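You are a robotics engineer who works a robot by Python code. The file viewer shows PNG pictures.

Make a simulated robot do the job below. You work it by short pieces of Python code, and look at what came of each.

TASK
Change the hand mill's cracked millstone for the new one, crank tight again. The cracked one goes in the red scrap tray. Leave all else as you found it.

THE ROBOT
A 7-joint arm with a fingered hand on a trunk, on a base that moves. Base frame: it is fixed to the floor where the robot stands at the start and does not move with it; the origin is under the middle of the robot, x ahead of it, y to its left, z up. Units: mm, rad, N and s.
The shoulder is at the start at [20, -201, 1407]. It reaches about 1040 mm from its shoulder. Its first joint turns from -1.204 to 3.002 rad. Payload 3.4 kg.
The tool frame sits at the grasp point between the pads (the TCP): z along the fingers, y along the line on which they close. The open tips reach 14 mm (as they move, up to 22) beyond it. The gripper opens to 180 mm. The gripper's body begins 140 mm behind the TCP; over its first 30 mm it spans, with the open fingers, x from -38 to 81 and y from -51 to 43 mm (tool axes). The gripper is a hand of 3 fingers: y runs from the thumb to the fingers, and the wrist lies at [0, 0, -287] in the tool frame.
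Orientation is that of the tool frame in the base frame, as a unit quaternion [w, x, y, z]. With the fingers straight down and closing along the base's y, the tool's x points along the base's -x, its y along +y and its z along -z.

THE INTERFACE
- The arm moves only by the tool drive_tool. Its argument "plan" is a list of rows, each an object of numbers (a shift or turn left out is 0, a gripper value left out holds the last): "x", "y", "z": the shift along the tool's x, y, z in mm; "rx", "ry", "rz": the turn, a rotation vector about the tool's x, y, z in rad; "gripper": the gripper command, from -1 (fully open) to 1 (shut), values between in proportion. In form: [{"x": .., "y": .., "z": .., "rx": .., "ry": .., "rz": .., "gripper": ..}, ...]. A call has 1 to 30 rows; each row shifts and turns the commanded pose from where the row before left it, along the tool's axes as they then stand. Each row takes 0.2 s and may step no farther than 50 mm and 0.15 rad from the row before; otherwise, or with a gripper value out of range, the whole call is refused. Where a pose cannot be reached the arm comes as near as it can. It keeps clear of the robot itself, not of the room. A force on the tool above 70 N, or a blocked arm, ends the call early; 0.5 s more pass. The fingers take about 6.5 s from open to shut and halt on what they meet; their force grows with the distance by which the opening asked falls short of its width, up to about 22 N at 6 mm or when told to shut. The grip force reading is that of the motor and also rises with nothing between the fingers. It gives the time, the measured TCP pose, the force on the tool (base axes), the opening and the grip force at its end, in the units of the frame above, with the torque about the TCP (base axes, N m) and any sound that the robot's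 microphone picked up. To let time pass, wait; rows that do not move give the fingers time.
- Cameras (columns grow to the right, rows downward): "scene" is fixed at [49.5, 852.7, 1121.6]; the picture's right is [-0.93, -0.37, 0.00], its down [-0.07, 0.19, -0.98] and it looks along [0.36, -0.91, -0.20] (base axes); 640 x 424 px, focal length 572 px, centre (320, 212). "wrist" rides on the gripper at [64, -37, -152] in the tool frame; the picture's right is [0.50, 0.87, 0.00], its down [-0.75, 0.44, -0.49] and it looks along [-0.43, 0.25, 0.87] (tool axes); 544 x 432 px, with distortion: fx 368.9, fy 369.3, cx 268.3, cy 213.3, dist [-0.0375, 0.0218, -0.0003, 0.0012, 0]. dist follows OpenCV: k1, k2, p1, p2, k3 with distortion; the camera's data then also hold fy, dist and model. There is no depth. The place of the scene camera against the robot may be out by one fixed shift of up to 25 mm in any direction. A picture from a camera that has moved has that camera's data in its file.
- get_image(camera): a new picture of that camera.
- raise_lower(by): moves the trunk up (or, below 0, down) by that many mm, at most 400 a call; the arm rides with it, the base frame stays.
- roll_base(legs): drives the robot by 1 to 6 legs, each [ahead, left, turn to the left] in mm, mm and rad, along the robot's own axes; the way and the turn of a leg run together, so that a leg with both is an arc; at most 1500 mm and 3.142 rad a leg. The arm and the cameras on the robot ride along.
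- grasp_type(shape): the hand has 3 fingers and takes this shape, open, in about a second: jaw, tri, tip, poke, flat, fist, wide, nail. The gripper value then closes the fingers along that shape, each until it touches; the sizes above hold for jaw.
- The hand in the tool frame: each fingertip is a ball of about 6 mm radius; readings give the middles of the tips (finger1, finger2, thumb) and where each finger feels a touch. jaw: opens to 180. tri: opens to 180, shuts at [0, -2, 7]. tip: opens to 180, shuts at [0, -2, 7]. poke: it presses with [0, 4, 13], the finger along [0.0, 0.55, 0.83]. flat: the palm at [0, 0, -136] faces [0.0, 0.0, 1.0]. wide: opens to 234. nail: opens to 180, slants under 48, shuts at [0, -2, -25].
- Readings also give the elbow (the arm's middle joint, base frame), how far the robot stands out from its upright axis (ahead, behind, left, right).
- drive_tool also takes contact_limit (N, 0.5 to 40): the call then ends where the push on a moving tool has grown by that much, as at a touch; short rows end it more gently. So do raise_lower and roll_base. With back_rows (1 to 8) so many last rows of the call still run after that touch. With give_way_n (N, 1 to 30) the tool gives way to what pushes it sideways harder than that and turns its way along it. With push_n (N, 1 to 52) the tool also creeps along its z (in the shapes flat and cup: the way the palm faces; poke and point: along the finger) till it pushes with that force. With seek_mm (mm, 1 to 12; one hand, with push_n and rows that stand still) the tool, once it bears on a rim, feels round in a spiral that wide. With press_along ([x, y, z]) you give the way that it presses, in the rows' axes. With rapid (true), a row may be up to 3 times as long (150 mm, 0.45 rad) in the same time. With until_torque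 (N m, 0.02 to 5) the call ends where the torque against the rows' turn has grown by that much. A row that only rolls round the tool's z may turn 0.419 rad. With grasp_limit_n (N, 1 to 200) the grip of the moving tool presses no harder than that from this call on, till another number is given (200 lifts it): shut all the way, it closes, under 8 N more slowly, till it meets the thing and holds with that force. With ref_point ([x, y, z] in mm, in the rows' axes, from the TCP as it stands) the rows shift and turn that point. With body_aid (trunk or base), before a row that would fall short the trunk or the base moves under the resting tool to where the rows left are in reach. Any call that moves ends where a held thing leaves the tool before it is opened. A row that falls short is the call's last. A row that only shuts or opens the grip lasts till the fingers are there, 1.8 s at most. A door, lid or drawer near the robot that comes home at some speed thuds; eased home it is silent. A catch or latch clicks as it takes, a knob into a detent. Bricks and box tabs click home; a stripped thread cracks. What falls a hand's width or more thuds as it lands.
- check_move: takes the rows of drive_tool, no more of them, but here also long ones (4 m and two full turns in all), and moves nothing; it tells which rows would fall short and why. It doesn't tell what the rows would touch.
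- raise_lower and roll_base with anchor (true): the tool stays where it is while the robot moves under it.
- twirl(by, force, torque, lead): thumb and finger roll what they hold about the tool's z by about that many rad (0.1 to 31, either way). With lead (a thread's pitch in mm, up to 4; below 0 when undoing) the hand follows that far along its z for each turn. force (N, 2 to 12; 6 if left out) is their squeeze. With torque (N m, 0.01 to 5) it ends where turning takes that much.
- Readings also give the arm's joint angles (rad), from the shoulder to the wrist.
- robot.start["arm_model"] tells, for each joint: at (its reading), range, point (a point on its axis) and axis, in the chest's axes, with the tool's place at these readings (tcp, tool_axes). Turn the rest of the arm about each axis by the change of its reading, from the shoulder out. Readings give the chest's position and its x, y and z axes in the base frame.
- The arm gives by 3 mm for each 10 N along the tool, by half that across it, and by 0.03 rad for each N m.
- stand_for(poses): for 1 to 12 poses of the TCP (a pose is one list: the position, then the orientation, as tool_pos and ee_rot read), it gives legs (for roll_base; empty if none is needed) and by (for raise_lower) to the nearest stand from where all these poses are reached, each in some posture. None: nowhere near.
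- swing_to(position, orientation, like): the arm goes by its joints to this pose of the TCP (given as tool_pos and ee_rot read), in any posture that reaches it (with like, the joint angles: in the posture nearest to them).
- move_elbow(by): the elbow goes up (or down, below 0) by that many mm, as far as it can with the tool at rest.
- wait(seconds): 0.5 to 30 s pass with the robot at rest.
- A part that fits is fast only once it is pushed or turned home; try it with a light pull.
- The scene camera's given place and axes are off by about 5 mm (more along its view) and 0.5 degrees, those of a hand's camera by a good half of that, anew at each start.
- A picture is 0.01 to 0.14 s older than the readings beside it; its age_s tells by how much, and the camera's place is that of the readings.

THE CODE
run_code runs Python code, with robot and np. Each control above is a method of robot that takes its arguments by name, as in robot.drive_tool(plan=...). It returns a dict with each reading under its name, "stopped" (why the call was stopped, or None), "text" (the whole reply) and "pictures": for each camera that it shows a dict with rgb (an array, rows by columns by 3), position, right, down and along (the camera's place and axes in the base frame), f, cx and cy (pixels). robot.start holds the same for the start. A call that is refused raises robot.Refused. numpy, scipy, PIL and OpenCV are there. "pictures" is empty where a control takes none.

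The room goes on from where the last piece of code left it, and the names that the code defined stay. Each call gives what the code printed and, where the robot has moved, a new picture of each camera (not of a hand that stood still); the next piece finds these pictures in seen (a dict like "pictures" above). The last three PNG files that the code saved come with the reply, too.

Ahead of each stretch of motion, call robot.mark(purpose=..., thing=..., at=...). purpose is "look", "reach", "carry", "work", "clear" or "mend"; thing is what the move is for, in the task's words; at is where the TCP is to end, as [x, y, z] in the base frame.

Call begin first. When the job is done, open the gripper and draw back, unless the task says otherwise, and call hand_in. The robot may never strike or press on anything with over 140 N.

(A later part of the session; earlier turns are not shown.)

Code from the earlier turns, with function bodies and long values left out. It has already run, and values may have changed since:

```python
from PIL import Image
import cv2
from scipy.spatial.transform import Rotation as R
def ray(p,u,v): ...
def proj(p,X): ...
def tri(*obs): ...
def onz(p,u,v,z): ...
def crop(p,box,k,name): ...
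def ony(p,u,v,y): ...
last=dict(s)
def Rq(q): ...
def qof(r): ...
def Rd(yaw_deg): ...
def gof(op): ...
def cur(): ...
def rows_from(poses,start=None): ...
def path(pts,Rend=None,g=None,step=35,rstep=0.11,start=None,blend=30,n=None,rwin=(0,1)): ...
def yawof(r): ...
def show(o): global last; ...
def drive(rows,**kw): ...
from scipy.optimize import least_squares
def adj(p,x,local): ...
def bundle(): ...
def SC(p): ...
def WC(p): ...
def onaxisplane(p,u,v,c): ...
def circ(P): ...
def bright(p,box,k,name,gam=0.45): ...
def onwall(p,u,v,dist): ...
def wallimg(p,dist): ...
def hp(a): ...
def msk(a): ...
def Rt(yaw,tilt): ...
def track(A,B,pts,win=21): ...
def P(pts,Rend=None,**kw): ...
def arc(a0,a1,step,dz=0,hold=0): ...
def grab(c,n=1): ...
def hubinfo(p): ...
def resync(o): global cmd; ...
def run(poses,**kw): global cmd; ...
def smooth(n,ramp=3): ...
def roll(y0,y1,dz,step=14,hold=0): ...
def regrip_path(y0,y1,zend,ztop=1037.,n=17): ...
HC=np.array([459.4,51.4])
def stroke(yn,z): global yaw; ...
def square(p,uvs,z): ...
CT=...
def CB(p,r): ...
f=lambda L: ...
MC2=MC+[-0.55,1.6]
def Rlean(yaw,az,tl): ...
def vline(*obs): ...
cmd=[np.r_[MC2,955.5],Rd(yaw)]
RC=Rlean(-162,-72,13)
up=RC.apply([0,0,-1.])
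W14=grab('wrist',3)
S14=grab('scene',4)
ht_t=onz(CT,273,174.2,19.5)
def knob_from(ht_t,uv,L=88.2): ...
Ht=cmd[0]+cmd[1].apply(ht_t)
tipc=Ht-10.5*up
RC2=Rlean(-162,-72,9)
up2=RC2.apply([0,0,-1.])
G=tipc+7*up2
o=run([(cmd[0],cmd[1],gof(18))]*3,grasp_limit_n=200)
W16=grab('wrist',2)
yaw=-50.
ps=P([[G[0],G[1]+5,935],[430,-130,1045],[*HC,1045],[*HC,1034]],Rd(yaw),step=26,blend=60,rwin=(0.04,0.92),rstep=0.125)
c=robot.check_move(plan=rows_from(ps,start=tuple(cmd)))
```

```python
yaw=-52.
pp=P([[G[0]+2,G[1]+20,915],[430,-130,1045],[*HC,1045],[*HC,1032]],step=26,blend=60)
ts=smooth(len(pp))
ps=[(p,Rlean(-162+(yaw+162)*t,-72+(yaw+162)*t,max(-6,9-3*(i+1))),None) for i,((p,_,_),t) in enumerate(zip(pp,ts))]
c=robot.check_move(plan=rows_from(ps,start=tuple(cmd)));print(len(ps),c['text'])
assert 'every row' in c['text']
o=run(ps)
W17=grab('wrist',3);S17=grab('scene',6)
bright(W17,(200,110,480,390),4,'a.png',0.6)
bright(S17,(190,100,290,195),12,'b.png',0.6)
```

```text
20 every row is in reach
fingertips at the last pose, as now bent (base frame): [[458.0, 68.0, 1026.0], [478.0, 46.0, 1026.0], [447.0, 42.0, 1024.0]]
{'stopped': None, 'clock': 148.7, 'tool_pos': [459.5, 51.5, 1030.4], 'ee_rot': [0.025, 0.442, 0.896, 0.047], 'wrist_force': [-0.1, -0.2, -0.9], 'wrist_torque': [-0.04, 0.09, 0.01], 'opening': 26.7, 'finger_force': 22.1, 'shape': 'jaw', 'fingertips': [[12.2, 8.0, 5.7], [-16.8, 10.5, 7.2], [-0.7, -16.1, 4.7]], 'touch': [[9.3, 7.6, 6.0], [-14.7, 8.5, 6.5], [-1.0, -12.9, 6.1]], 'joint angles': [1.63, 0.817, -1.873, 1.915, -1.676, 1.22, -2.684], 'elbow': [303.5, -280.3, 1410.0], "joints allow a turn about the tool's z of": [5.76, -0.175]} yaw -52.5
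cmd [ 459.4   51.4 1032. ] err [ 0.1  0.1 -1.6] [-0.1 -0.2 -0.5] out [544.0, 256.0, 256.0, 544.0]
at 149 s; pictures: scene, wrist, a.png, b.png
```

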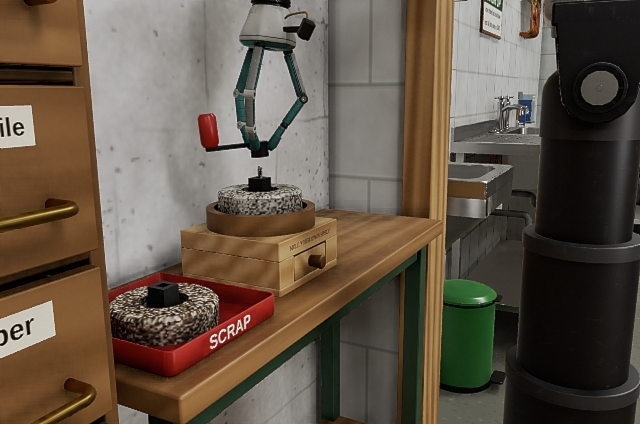

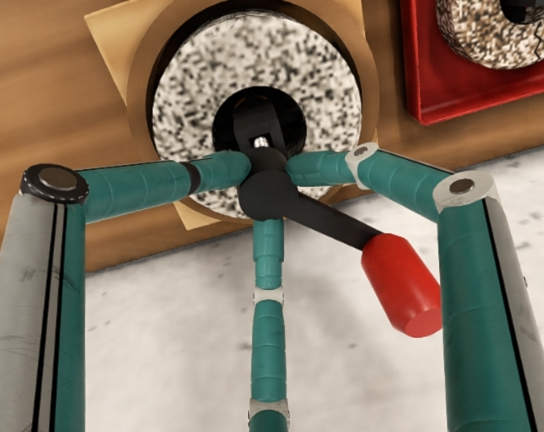

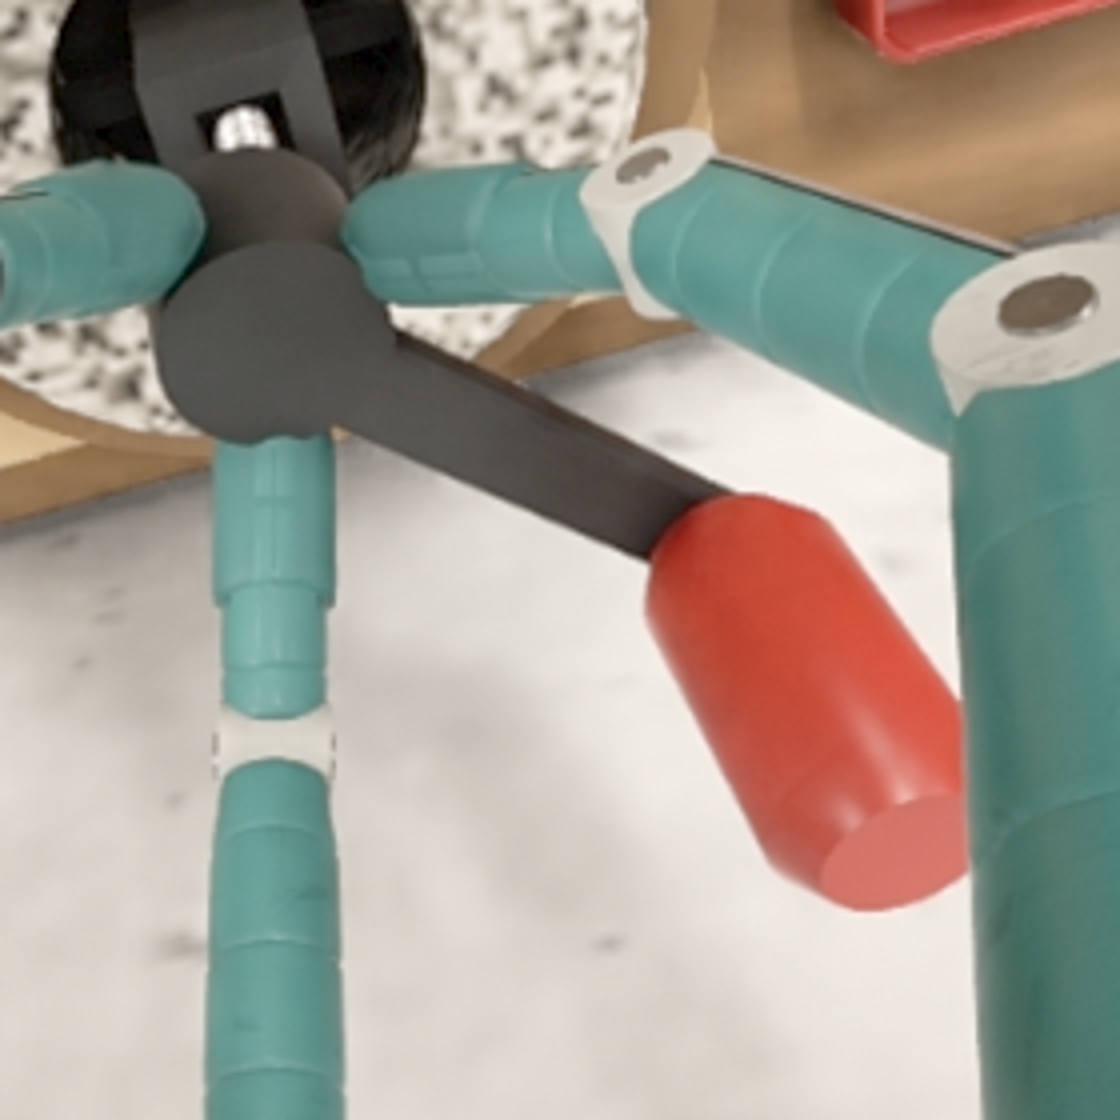

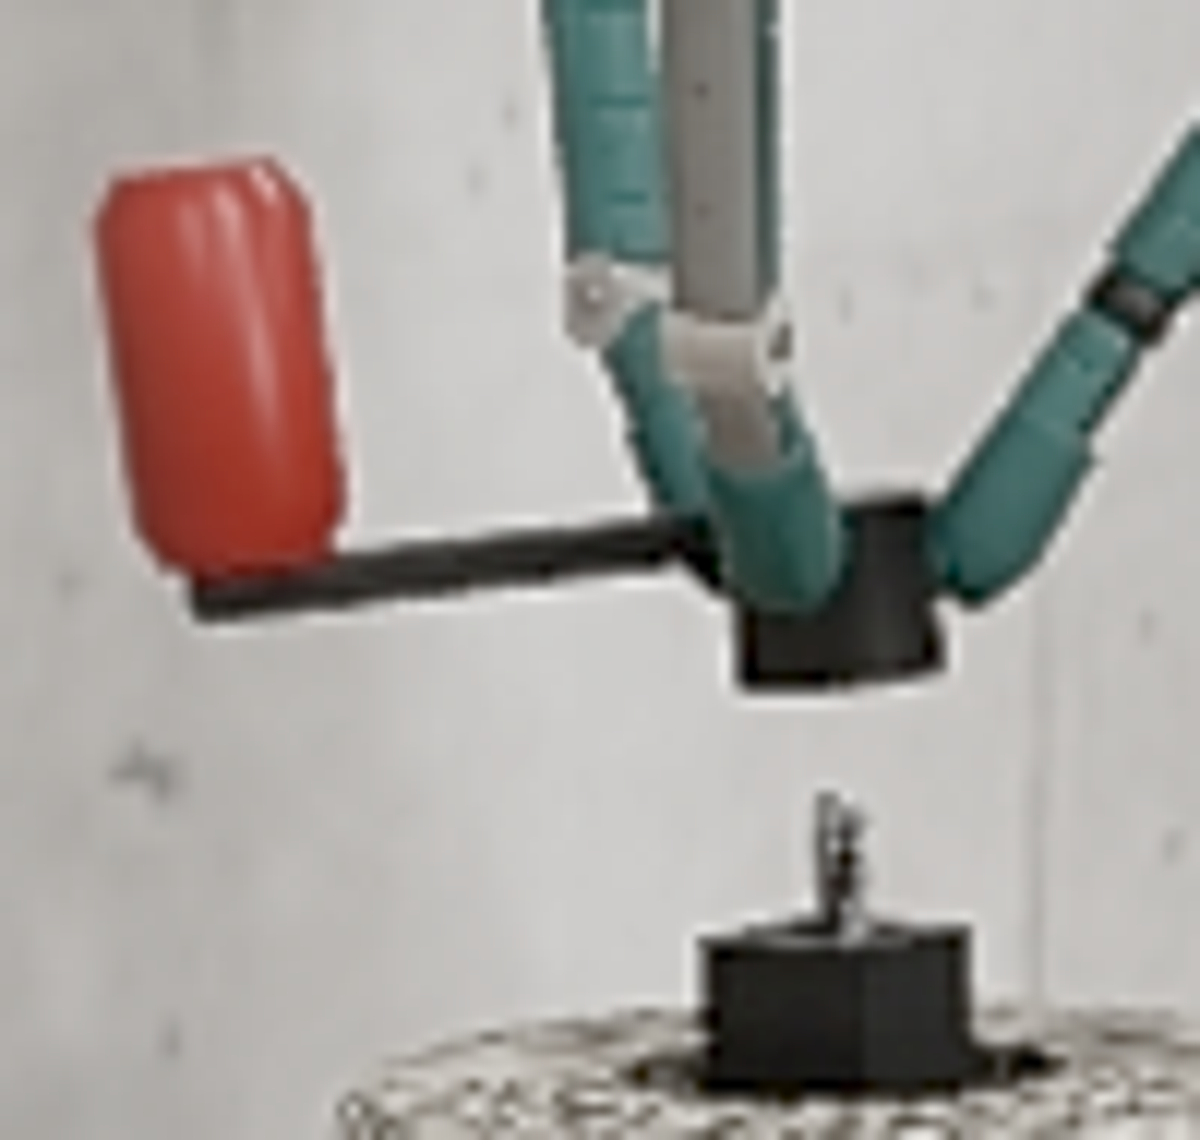

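```python
def fitcrank(obs,x0):
    def res(x):
        Rr=R.from_rotvec([x[3],x[4],0])*R.from_euler('z',x[5])
        return np.concatenate([(proj(c,x[:3]+Rr.apply(m))-uv)/sg for c,m,uv,sg in obs])
    f=least_squares(res,x0,x_scale=[1,1,1,.02,.02,.02]);print(f.x[:3].round(1),np.degrees(f.x[3:]).round(1),f.fun.round(1));return f.x
Sc=SC(S17);Wc=CB(cmd[0]+[0,0,-1],cmd[1])
HB,HT,KB,KT=[0,0,0],[0,0,22.5],[73,0,22.5],[73,0,72]
x17=fitcrank([(Sc,HB,(260.25,156.3),.4),(Sc,HT,(258.75,142.3),.6),(Sc,KT,(206.1,113.9),.4),(Sc,KB,(210.8,147.5),.6),
 (Wc,HT,(269.75,195.75),.7),(Wc,KT,(425.75,323),1.5),(Wc,HB,(266.5,171),1.5)],[459,52,1012,0,0,0.66])
bs=tri((Sc,260.0,177.6),(Wc,261.2,145.7));print('boss',bs,onz(Wc,261.2,145.7,979),onaxisplane(Sc,259.8,166.4,bs[0]))
eye=circ([onz(Wc,u,v,960) for u,v in [(212.5,128),(306.7,128),(259,85.7),(228,96),(293,98)]]);print(eye)
def overlay(p,c,x,box,k,name,ax=None):
    a=(255*(p['rgb']/255.)**0.6).astype('u1');im=np.array(Image.fromarray(a).crop(box).resize(((box[2]-box[0])*k,(box[3]-box[1])*k),Image.BICUBIC))
    Rr=R.from_rotvec([x[3],x[4],0])*R.from_euler('z',x[5])
    for cx,z,r in [(0,0,13.6),(0,22.5,13.6),(73,28.5,13.8),(73,66,13.8),(73,72,9.7)]:
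        for t in np.linspace(0,6.283,40):
            u=(proj(c,x[:3]+Rr.apply([cx+r*np.cos(t),r*np.sin(t),z]))-box[:2])*k;cv2.circle(im,tuple(int(v) for v in u),2,(255,255,0),-1)
    if ax is not None:
        for z,r in[(960,29.1),(979,4)]:
            for t in np.linspace(0,6.283,40):
                u=(proj(c,[ax[0]+r*np.cos(t),ax[1]+r*np.sin(t),z])-box[:2])*k;cv2.circle(im,tuple(int(v) for v in u),2,(255,0,255),-1)
    Image.fromarray(im).save(name)
overlay(W17,Wc,x17,(200,75,470,350),5,'a.png',bs[0]);overlay(S17,Sc,x17,(190,100,290,195),12,'b.png',bs[0])
```

```text
[ 459.    51.  1011.1] [ 1.3  7.  38. ] [-1.3 -0.2 -1.3 -1.1 -0.4 -0.1 -0.7 -0.9 -0.5 -0.4 -0.3 -0.6 -1.5 -1.5]
boss (array([460. ,  51.1, 978. ]), [0.5, 0.5]) [460.1  51.4 979. ] (0.6, 995.3)
(array([460.1,  52. ]), np.float64(29.4), array([-0.2,  0.1, -0.4,  0.5, -0. ]))
at 149 s; pictures: a.png, b.png
```

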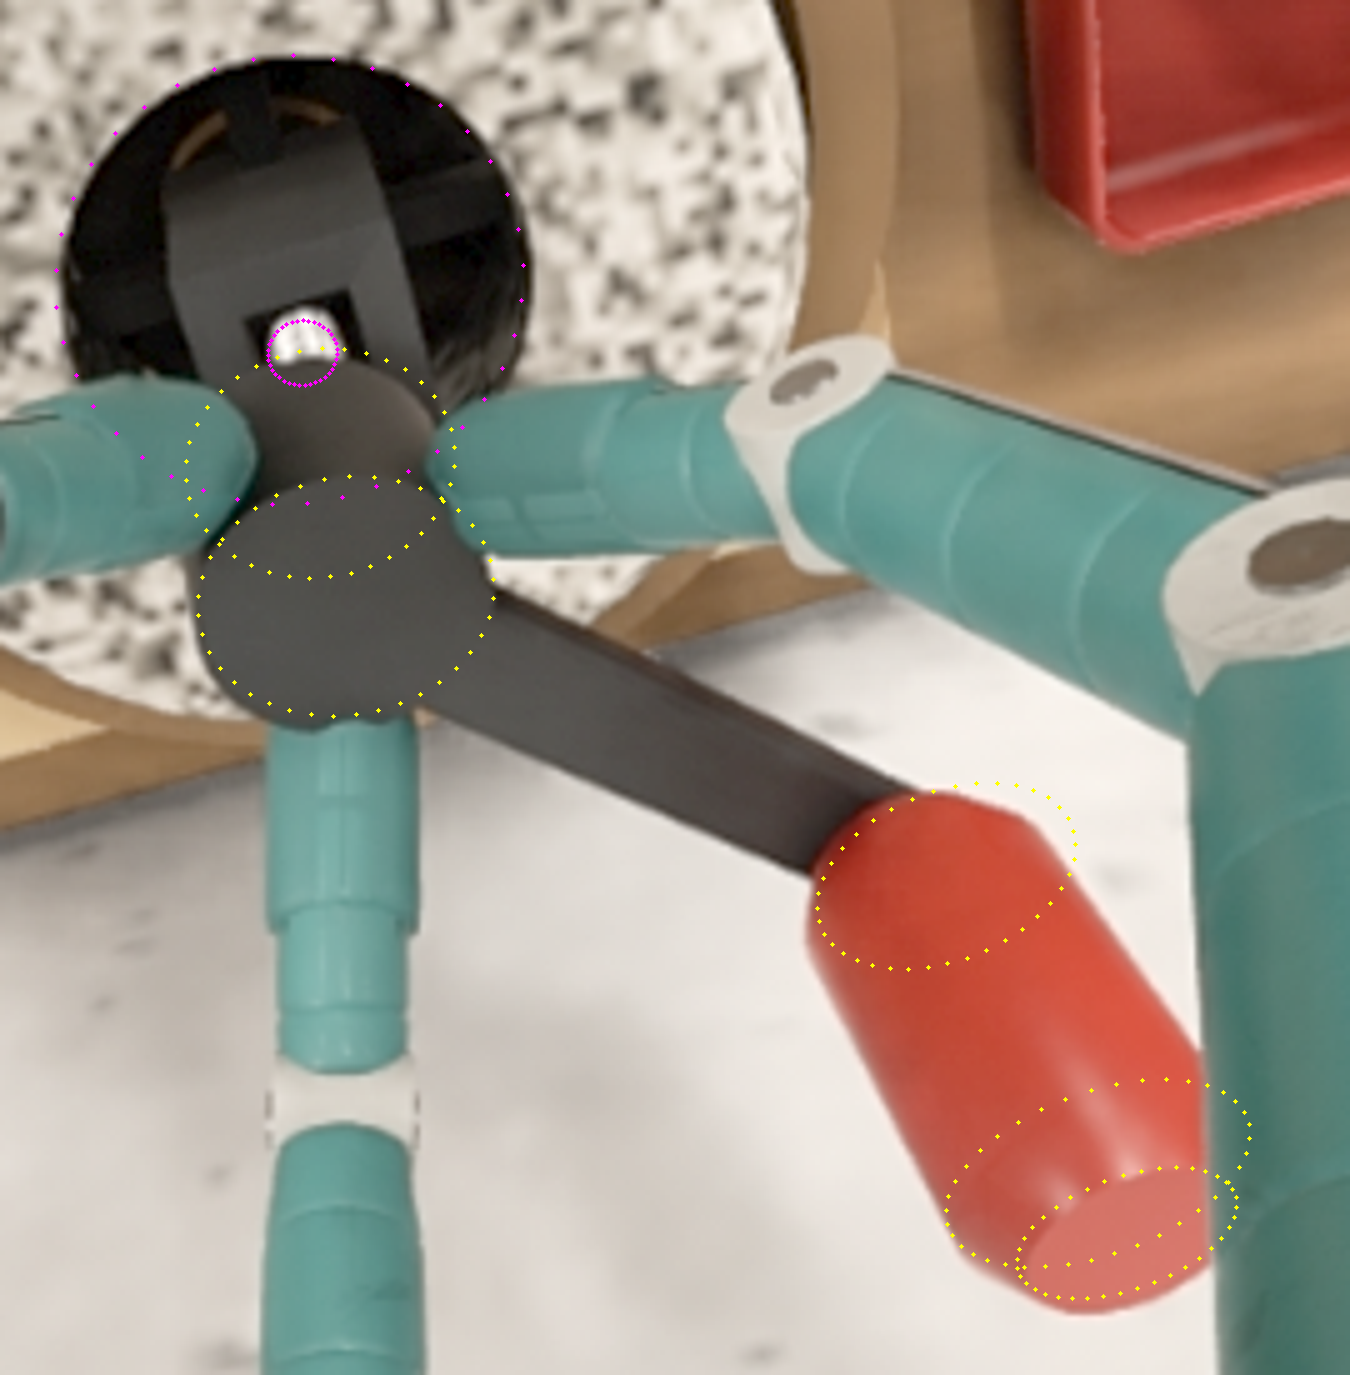

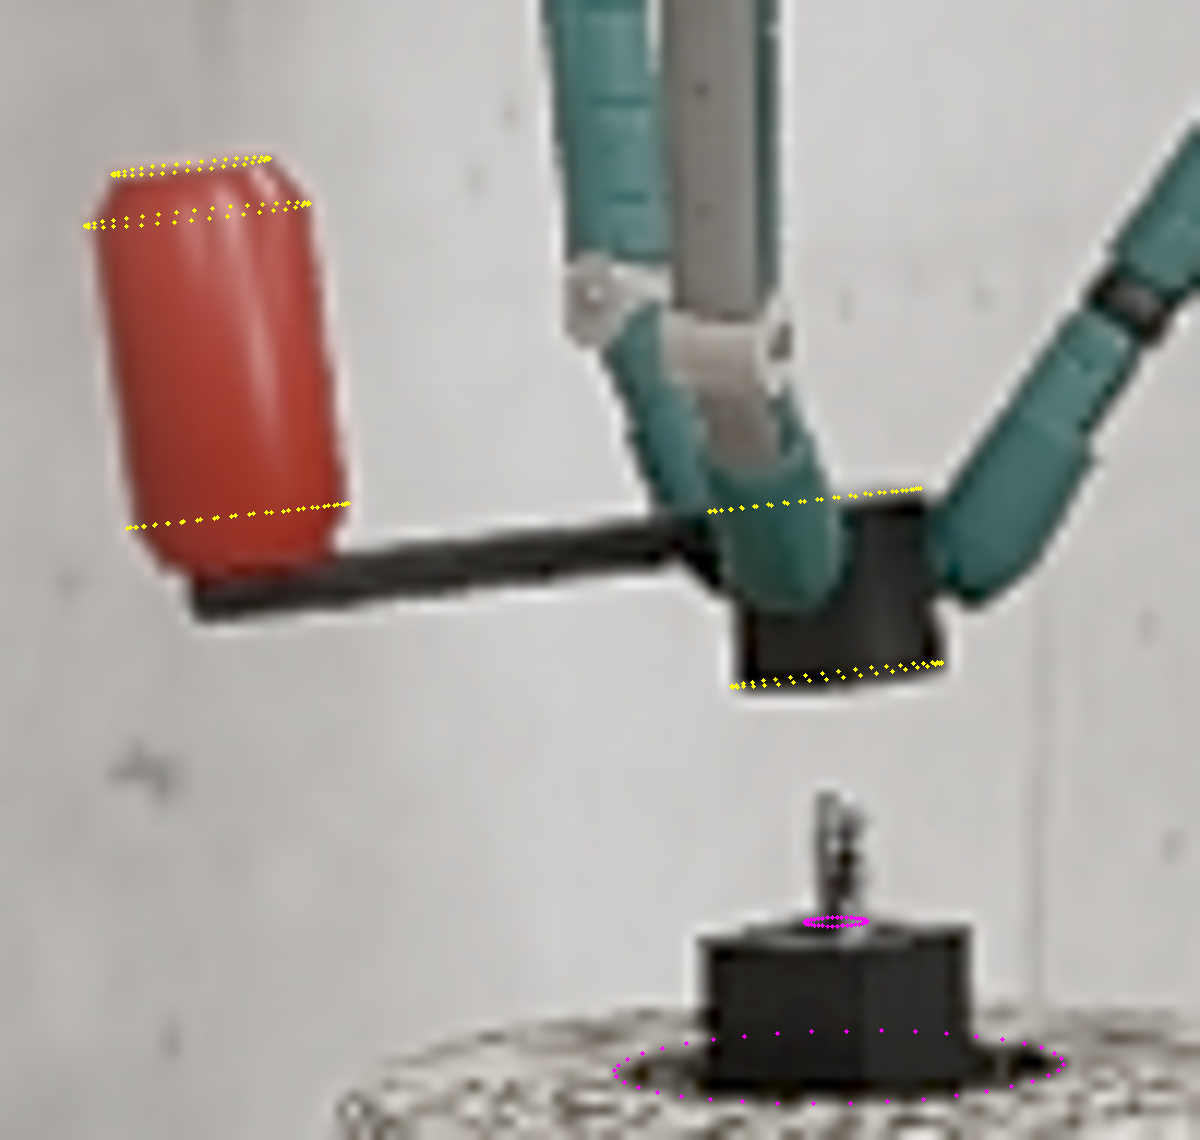

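```python
hb_t=cmd[1].inv().apply(x17[:3]-cmd[0])
SX=np.array([459.9,51.7])
Rstart=cmd[1];corr=-np.array([x17[3],x17[4],0])
def at_hb(h,Rr): return (np.array(h)-Rr.apply(hb_t),Rr,None)
zs=[1009,1006,1003,1000.5,998.5,997,995.5,994,992.5,991,989.5,988,986.5,985.2,984,983,982,981,980]
ps=[]
for i,z in enumerate(zs):
    t=min(1,(i+1)/4)
    ps.append(at_hb(np.r_[x17[:2]+(SX-x17[:2])*t,z],R.from_rotvec(corr*t)*Rstart))
c=robot.check_move(plan=rows_from(ps,start=tuple(cmd)));print(hb_t,c['text'])
assert 'every row' in c['text']
robot.mark(purpose='carry',thing='crank',at=ps[-4][0].tolist())
RL=ps[-1][1];pl=ps[-1][0]
o=run(ps,contact_limit=4)
W18=grab('wrist',3);S18=grab('scene',6)
bright(S18,(190,100,290,195),12,'b.png',0.6)
```

```text
[-0.08365498 -2.70465039 20.68159935] every row is in reach
fingertips at the last pose, as now bent (base frame): [[458.0, 68.0, 994.0], [478.0, 46.0, 996.0], [447.0, 43.0, 992.0]]
{'stopped': "stopped in row 11: the force on the tool changed by as much as was asked; the commanded pose now lies on the row's line, as far along as the tool got", 'clock': 151.3, 'tool_pos': [457.3, 52.4, 1015.4], 'ee_rot': [0.081, 0.438, 0.893, 0.062], 'wrist_force': [-1.8, 1.4, -0.1], 'wrist_torque': [-0.02, 0.09, 0.03], 'opening': 27.5, 'finger_force': 21.6, 'shape': 'jaw', 'fingertips': [[12.2, 8.0, 5.7], [-16.4, 8.9, 6.2], [-0.5, -16.8, 6.5]], 'touch': [[9.7, 7.4, 6.3], [-13.8, 7.7, 6.4], [-1.0, -13.5, 6.7]], 'joint angles': [1.616, 0.812, -1.894, 2.007, -1.855, 1.192, -2.539], 'elbow': [306.6, -280.5, 1411.4], "joints allow a turn about the tool's z of": [5.76, -0.524], 'stopped in row 11': "the force on the tool changed by as much as was asked; the commanded pose now lies on the row's line, as far along as the tool got"} yaw -51.8
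cmd [ 457.7   52.6 1000.7] err [-0.4 -0.2 14.7] [-0.1  0.2 -0.5] out [512.0, 256.0, 256.0, 541.0]
at 151 s; pictures: scene, wrist, b.png
```

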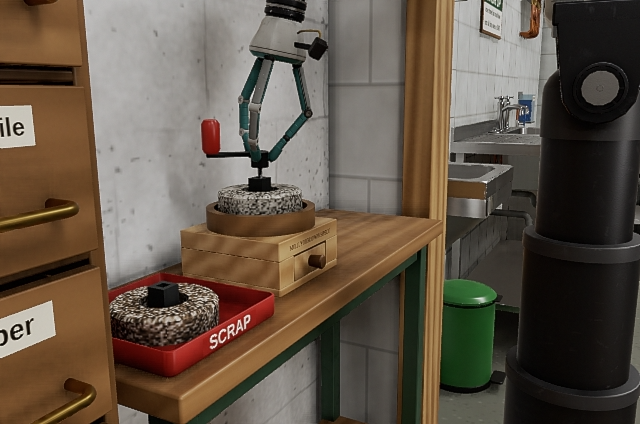

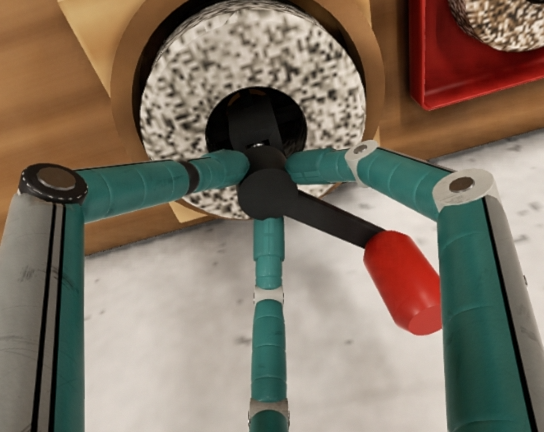

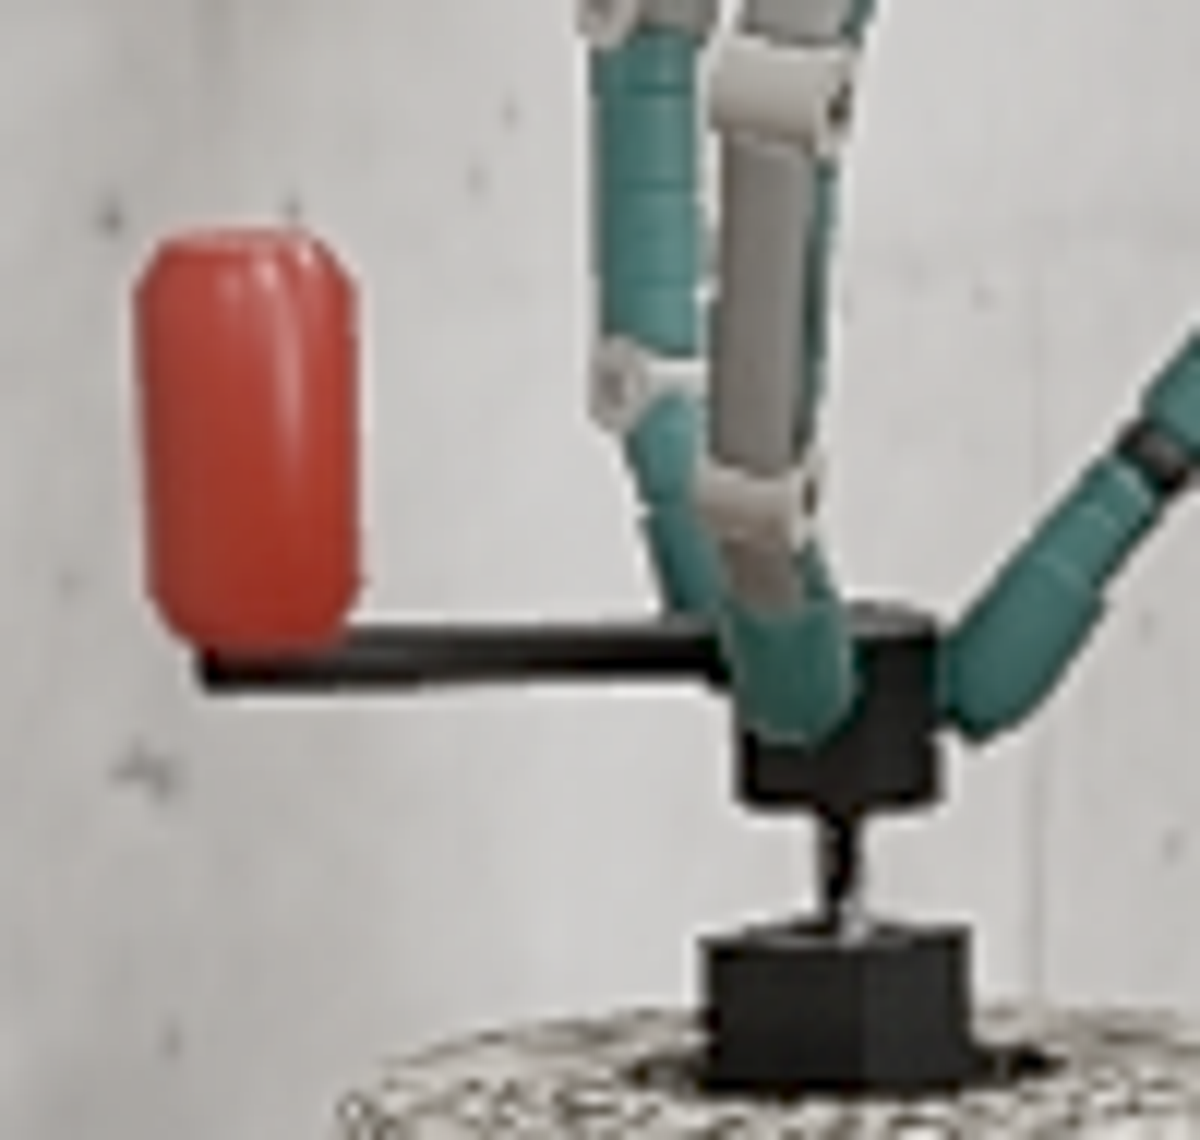

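```python
cmd=[np.r_[pl[:2],1015.8],RL]
Sc=SC(S18);Wc=CB(cmd[0]+[0,0,-0.5],cmd[1])
x18=fitcrank([(Sc,HB,(190+838/12,100+800/12),.4),(Sc,HT,(190+832/12,100+622/12),.6),(Sc,KT,(190+243/12,100+240/12),.4),(Sc,KB,(190+257/12,100+640/12),.6),
 (Wc,HT,(269.5,194.5),.7),(Wc,KT,(428,320.5),1.5),(Wc,HB,(265.5,169.5),1.5)],[459,52,995,0,0,0.66])
eye=circ([onz(Wc,u,v,960) for u,v in [(205.5,131),(308,131),(257,86.5)]]);print(eye)
overlay(W18,Wc,x18,(195,75,325,230),8,'a.png',eye[0])
```

```text
[459.5  51.9 995.4] [-0.1 -0.4 38.9] [-1.  -0.7 -0.3  0.1 -0.  -0.   0.  -0.2 -0.  -0.  -0.2 -0.2 -0.8 -1. ]
(array([460.6,  51.1]), np.float64(29.8), array([ 0., -0., -0.]))
at 151 s; pictures: a.png
```

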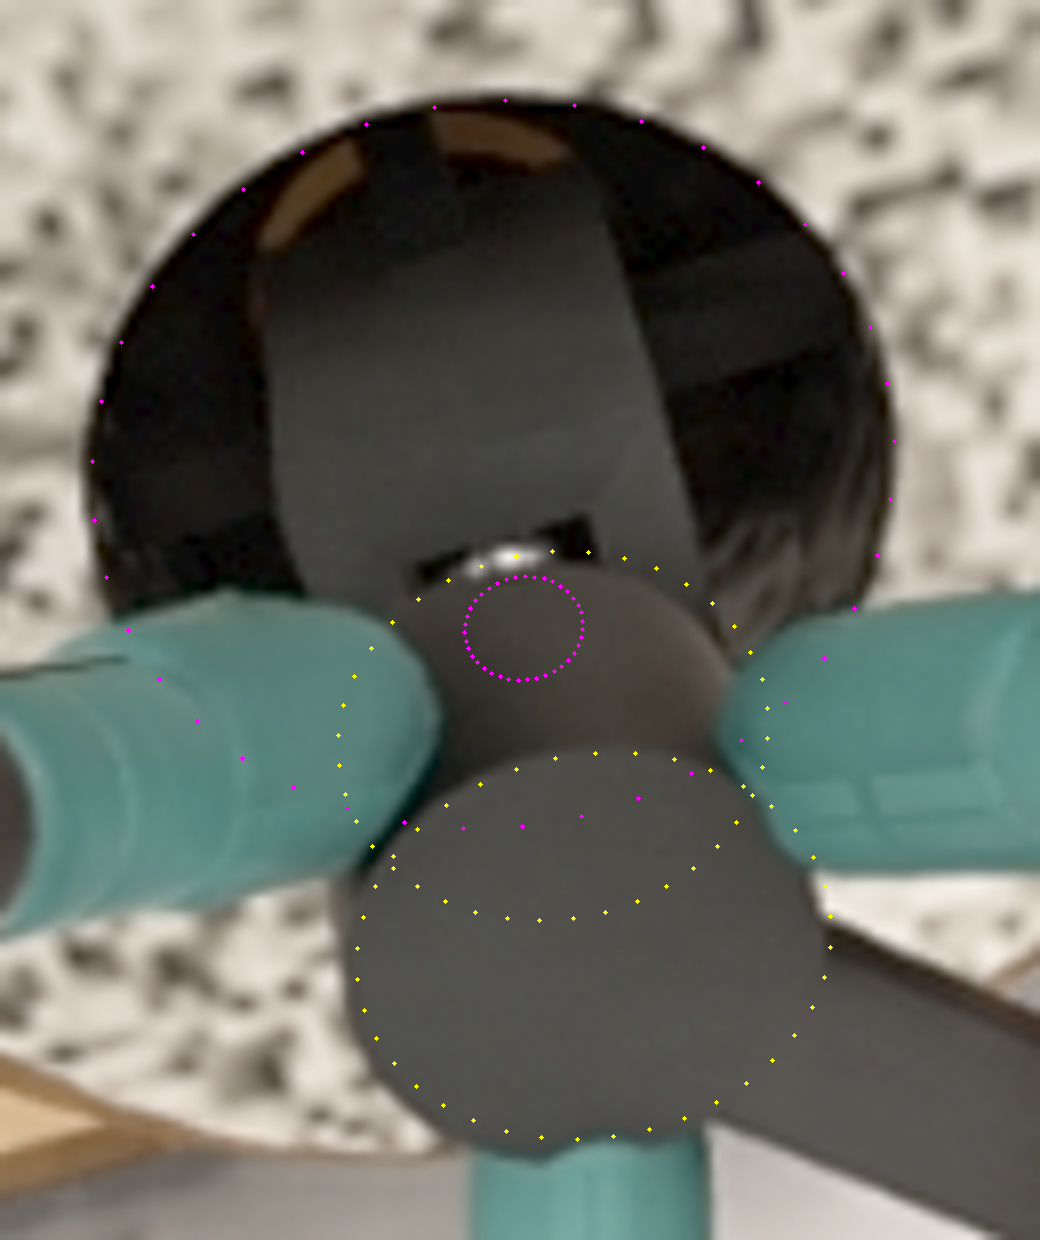

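```python
p=cmd[0].copy()
ps=[(np.r_[p[:2],z],RL,None) for z in np.arange(1015,1001.5,-1.0)]
o=run(ps,contact_limit=8)
o2=robot.wait(seconds=0.6);print(o2['wrist_force'],o2.get('mean force'),o2['tool_pos'])
W19=grab('wrist',3);S19=grab('scene',6)
bright(S19,(190,100,290,195),12,'b.png',0.6)
```

```text
{'stopped': None, 'clock': 154.8, 'tool_pos': [455.6, 53.8, 1000.8], 'ee_rot': [0.082, 0.437, 0.893, 0.064], 'wrist_force': [-0.3, 3.2, 0.0], 'wrist_torque': [0.05, 0.17, 0.0], 'opening': 27.3, 'finger_force': 22.6, 'shape': 'jaw', 'fingertips': [[12.2, 8.0, 5.7], [-17.1, 8.7, 7.0], [-0.5, -16.8, 6.5]], 'touch': [[10.6, 6.7, 5.9], [-13.8, 7.0, 5.6], [-0.5, -14.6, 6.3]], 'joint angles': [1.593, 0.808, -1.901, 2.0, -1.885, 1.175, -2.532], 'elbow': [309.0, -276.2, 1403.8], "joints allow a turn about the tool's z of": [5.76, -0.524]} yaw -51.7
cmd [ 457.7   52.6 1002. ] err [-2.1  1.2 -1.2] [ 0.1  0.  -0.4] out [511.0, 256.0, 256.0, 540.0]
[-0.1, 2.0, -0.8] [-0.06, 2.39, 0.33] [455.6, 53.8, 1000.7]
at 155 s; pictures: scene, wrist, b.png
```

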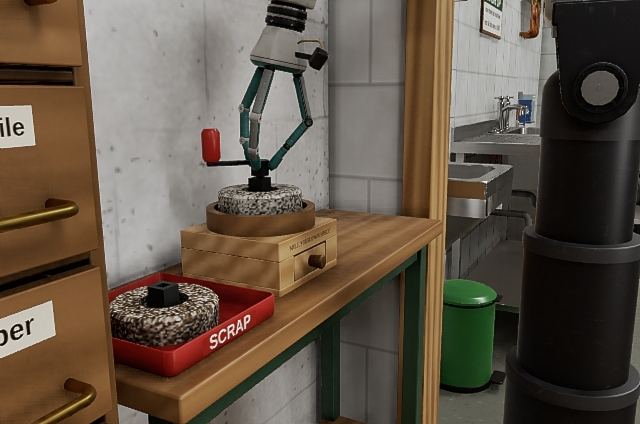

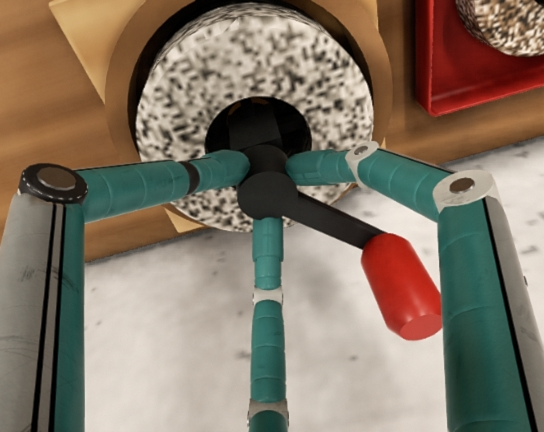

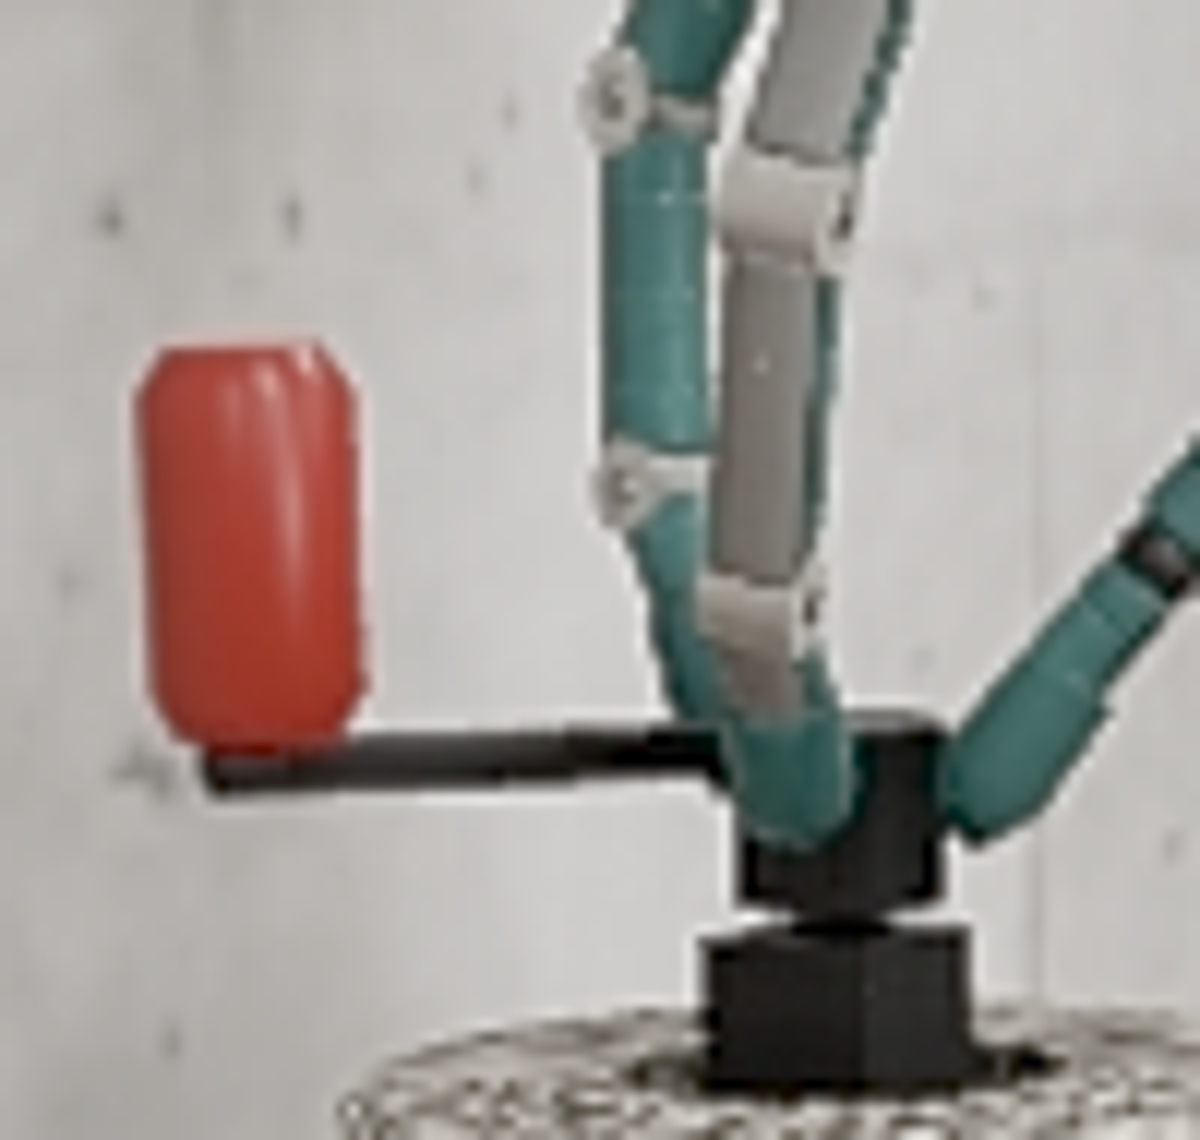

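```python
AXC=np.array([459.5,51.8,0])
def about(p,r,deg,dz=0):
    Z=R.from_euler('z',deg,degrees=True);return (AXC+Z.apply(p-AXC)+[0,0,dz],Z*r,None)
p=cmd[0]+[0,1.2,-1.2];r=cmd[1]
ps=[(p,r,None)]+[about(p,r,-100*t,-0.45*t) for t in smooth(14,2)]
ps+=[ps[-1]]*3
c=robot.check_move(plan=rows_from(ps,start=tuple(cmd)));print(c['text'])
assert 'every row' in c['text']
robot.mark(purpose='work',thing='crank',at=ps[-1][0].tolist())
o=run(ps,until_torque=0.45);yaw-=100
W20=grab('wrist',2);S20=grab('scene',6)
bright(S20,(215,100,315,195),12,'b.png',0.6)
```

```text
every row is in reach
fingertips at the last pose, as now bent (base frame): [[477.0, 51.0, 994.0], [451.0, 36.0, 996.0], [454.0, 67.0, 991.0]]
{'stopped': None, 'clock': 159.7, 'tool_pos': [460.9, 53.6, 1000.7], 'ee_rot': [0.104, 0.965, 0.239, -0.019], 'wrist_force': [-0.2, -0.5, 3.3], 'mean force': [-0.1, 0.26, 2.95], 'wrist_torque': [0.16, -0.06, 0.08], 'opening': 28.4, 'finger_force': 22.3, 'shape': 'jaw', 'fingertips': [[12.2, 8.0, 5.7], [-16.4, 9.3, 6.2], [-0.5, -16.8, 6.5]], 'touch': [[10.3, 6.6, 4.6], [-13.3, 6.9, 5.3], [-1.1, -13.8, 6.4]], 'joint angles': [1.478, 0.602, -1.749, 1.758, -1.785, 1.548, -0.871], 'elbow': [351.3, -213.4, 1369.6], "joints allow a turn about the tool's z of": [4.014, -2.094]} yaw -151.7
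cmd [ 461.7   53.2 1000.4] err [-0.8  0.4  0.4] [-0.2 -0.5 -0.4] out [567.0, 256.0, 256.0, 472.0]
at 160 s; pictures: scene, wrist, b.png
```

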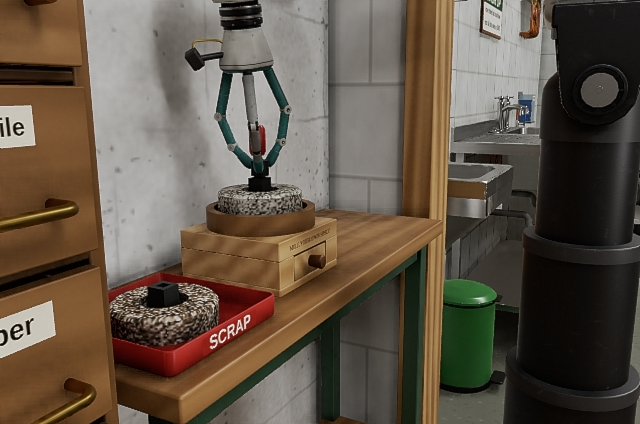

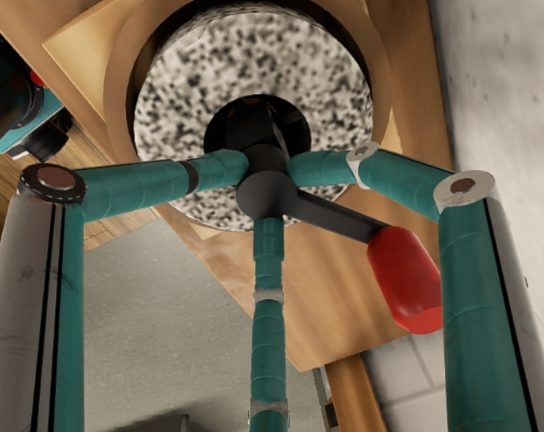

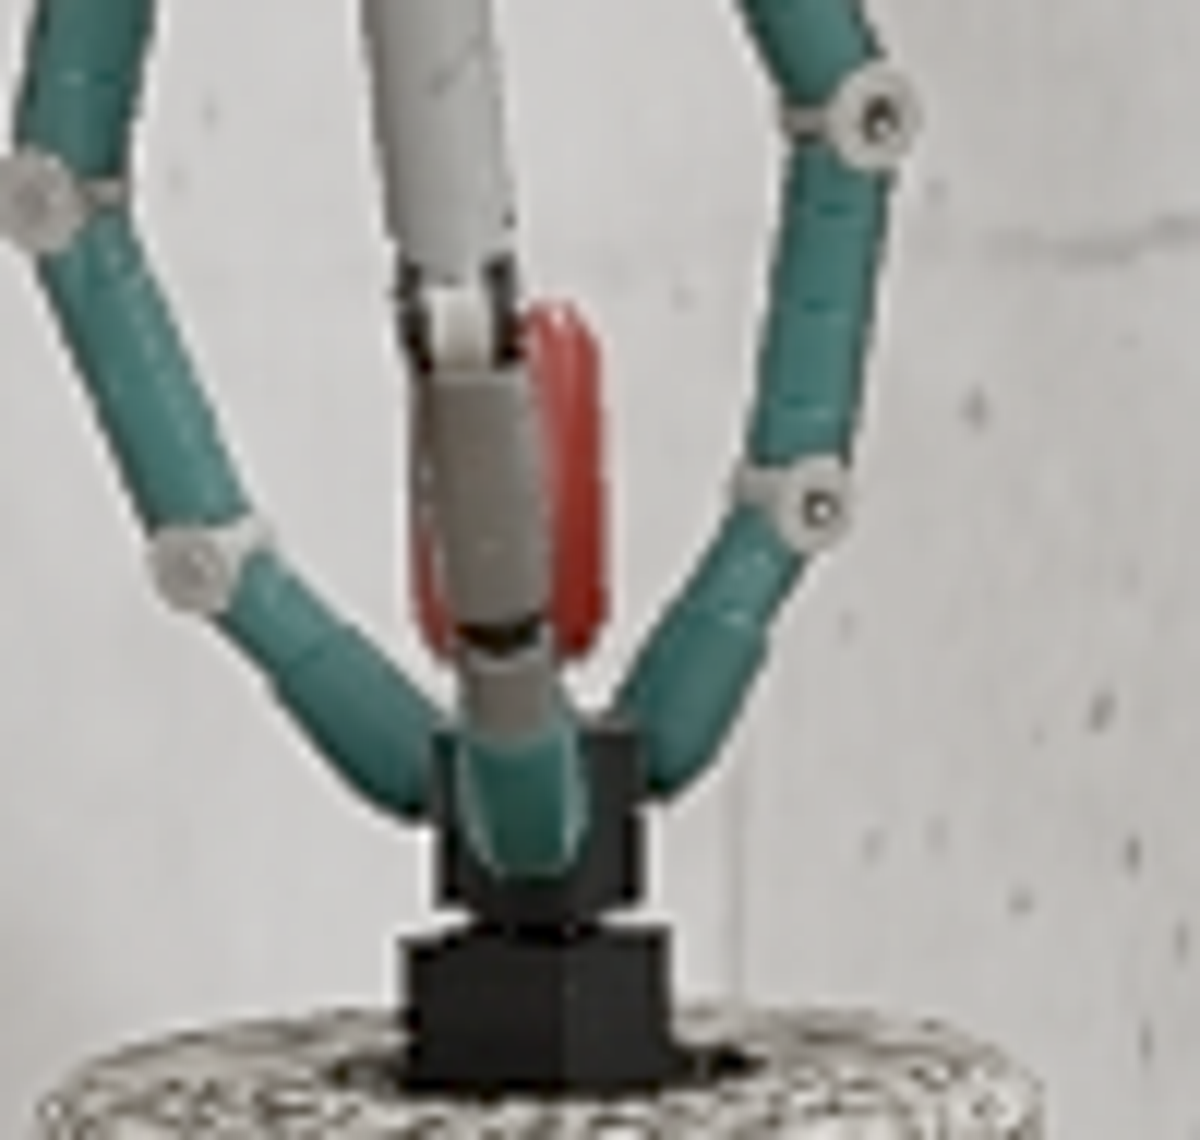

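```python
p,r=cmd
lean=(r*Rd(yaw).inv()).as_rotvec();print(np.degrees(lean))
tc=p+r.apply([0,0,6.]);print(tc)
ps=[]
for t in smooth(30,2):
    deg=-212*t;k=np.interp(-deg,[0,50,110,212],[1,0.5,0.3,0])
    r1=R.from_rotvec(lean*k)*Rd(yaw)
    ps.append(about(tc-r1.apply([0,0,6.]),r1,deg,-0.9*t))
rows=rows_from(ps,start=tuple(cmd));print(max(np.linalg.norm([q['rx'],q['ry'],q['rz']]) for q in rows))
c=robot.check_move(plan=rows);print(c['text'])
assert 'every row' in c['text']
robot.mark(purpose='work',thing='crank',at=ps[-1][0].tolist())
o=run(ps,until_torque=0.45);yaw-=212
if not o['stopped']:
    o=run([(cmd[0]+[0,0,2],cmd[1],None)]+[(cmd[0]+[0,0,3.5],cmd[1],None)]*4)
S21=grab('scene',6)
bright(S21,(200,100,300,195),12,'b.png',0.6)
```

```text
[-11.95856679  -0.35585859   0.27776136]
[461.76926912  51.96644715 994.48032846]
0.12885012763690434
every row is in reach
fingertips at the last pose, as now bent (base frame): [[445.0, 62.0, 993.0], [474.0, 61.0, 993.0], [456.0, 36.0, 993.0]]
{'stopped': None, 'clock': 166.4, 'tool_pos': [460.2, 52.7, 1000.7], 'ee_rot': [0.0, 0.04, 0.999, 0.001], 'wrist_force': [4.7, 0.1, 1.9], 'wrist_torque': [0.13, 0.04, 0.11], 'opening': 28.5, 'finger_force': 22.0, 'shape': 'jaw', 'fingertips': [[13.5, 7.6, 5.8], [-14.9, 7.8, 5.4], [-0.5, -16.8, 6.5]], 'touch': [[10.6, 6.1, 5.5], [-11.7, 6.1, 4.5], [0.3, -14.5, 5.9]], 'joint angles': [1.293, 0.766, -1.51, 1.812, -1.803, 1.489, 2.697], 'elbow': [308.0, -265.2, 1324.5], "joints allow a turn about the tool's z of": [0.349, -5.585]} yaw -4.6
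cmd [457.5  52.9 999.6] err [ 2.7 -0.2  1.1] [ 0.1 -0.  -0.6] out [565.0, 255.0, 256.0, 522.0]
{'stopped': None, 'clock': 168.1, 'tool_pos': [459.9, 52.7, 1001.2], 'ee_rot': [0.002, 0.041, 0.999, 0.0], 'wrist_force': [4.6, 0.9, -4.3], 'mean force': [4.67, 0.59, -3.04], 'wrist_torque': [0.12, -0.03, 0.16], 'opening': 28.3, 'finger_force': 21.9, 'shape': 'jaw', 'fingertips': [[13.9, 8.7, 5.8], [-14.9, 7.8, 5.4], [-0.5, -16.8, 6.5]], 'touch': [[10.6, 6.0, 5.8], [-12.1, 6.7, 5.2], [0.0, -13.3, 6.6]], 'joint angles': [1.293, 0.768, -1.51, 1.817, -1.805, 1.491, 2.702], 'elbow': [304.8, -264.0, 1329.4], "joints allow a turn about the tool's z of": [0.349, -5.585]} yaw -4.7
cmd [ 457.5   52.9 1003.1] err [ 2.4 -0.2 -1.9] [-0.  -0.2 -0.7] out [565.0, 255.0, 256.0, 523.0]
at 168 s; pictures: scene, wrist, b.png
```

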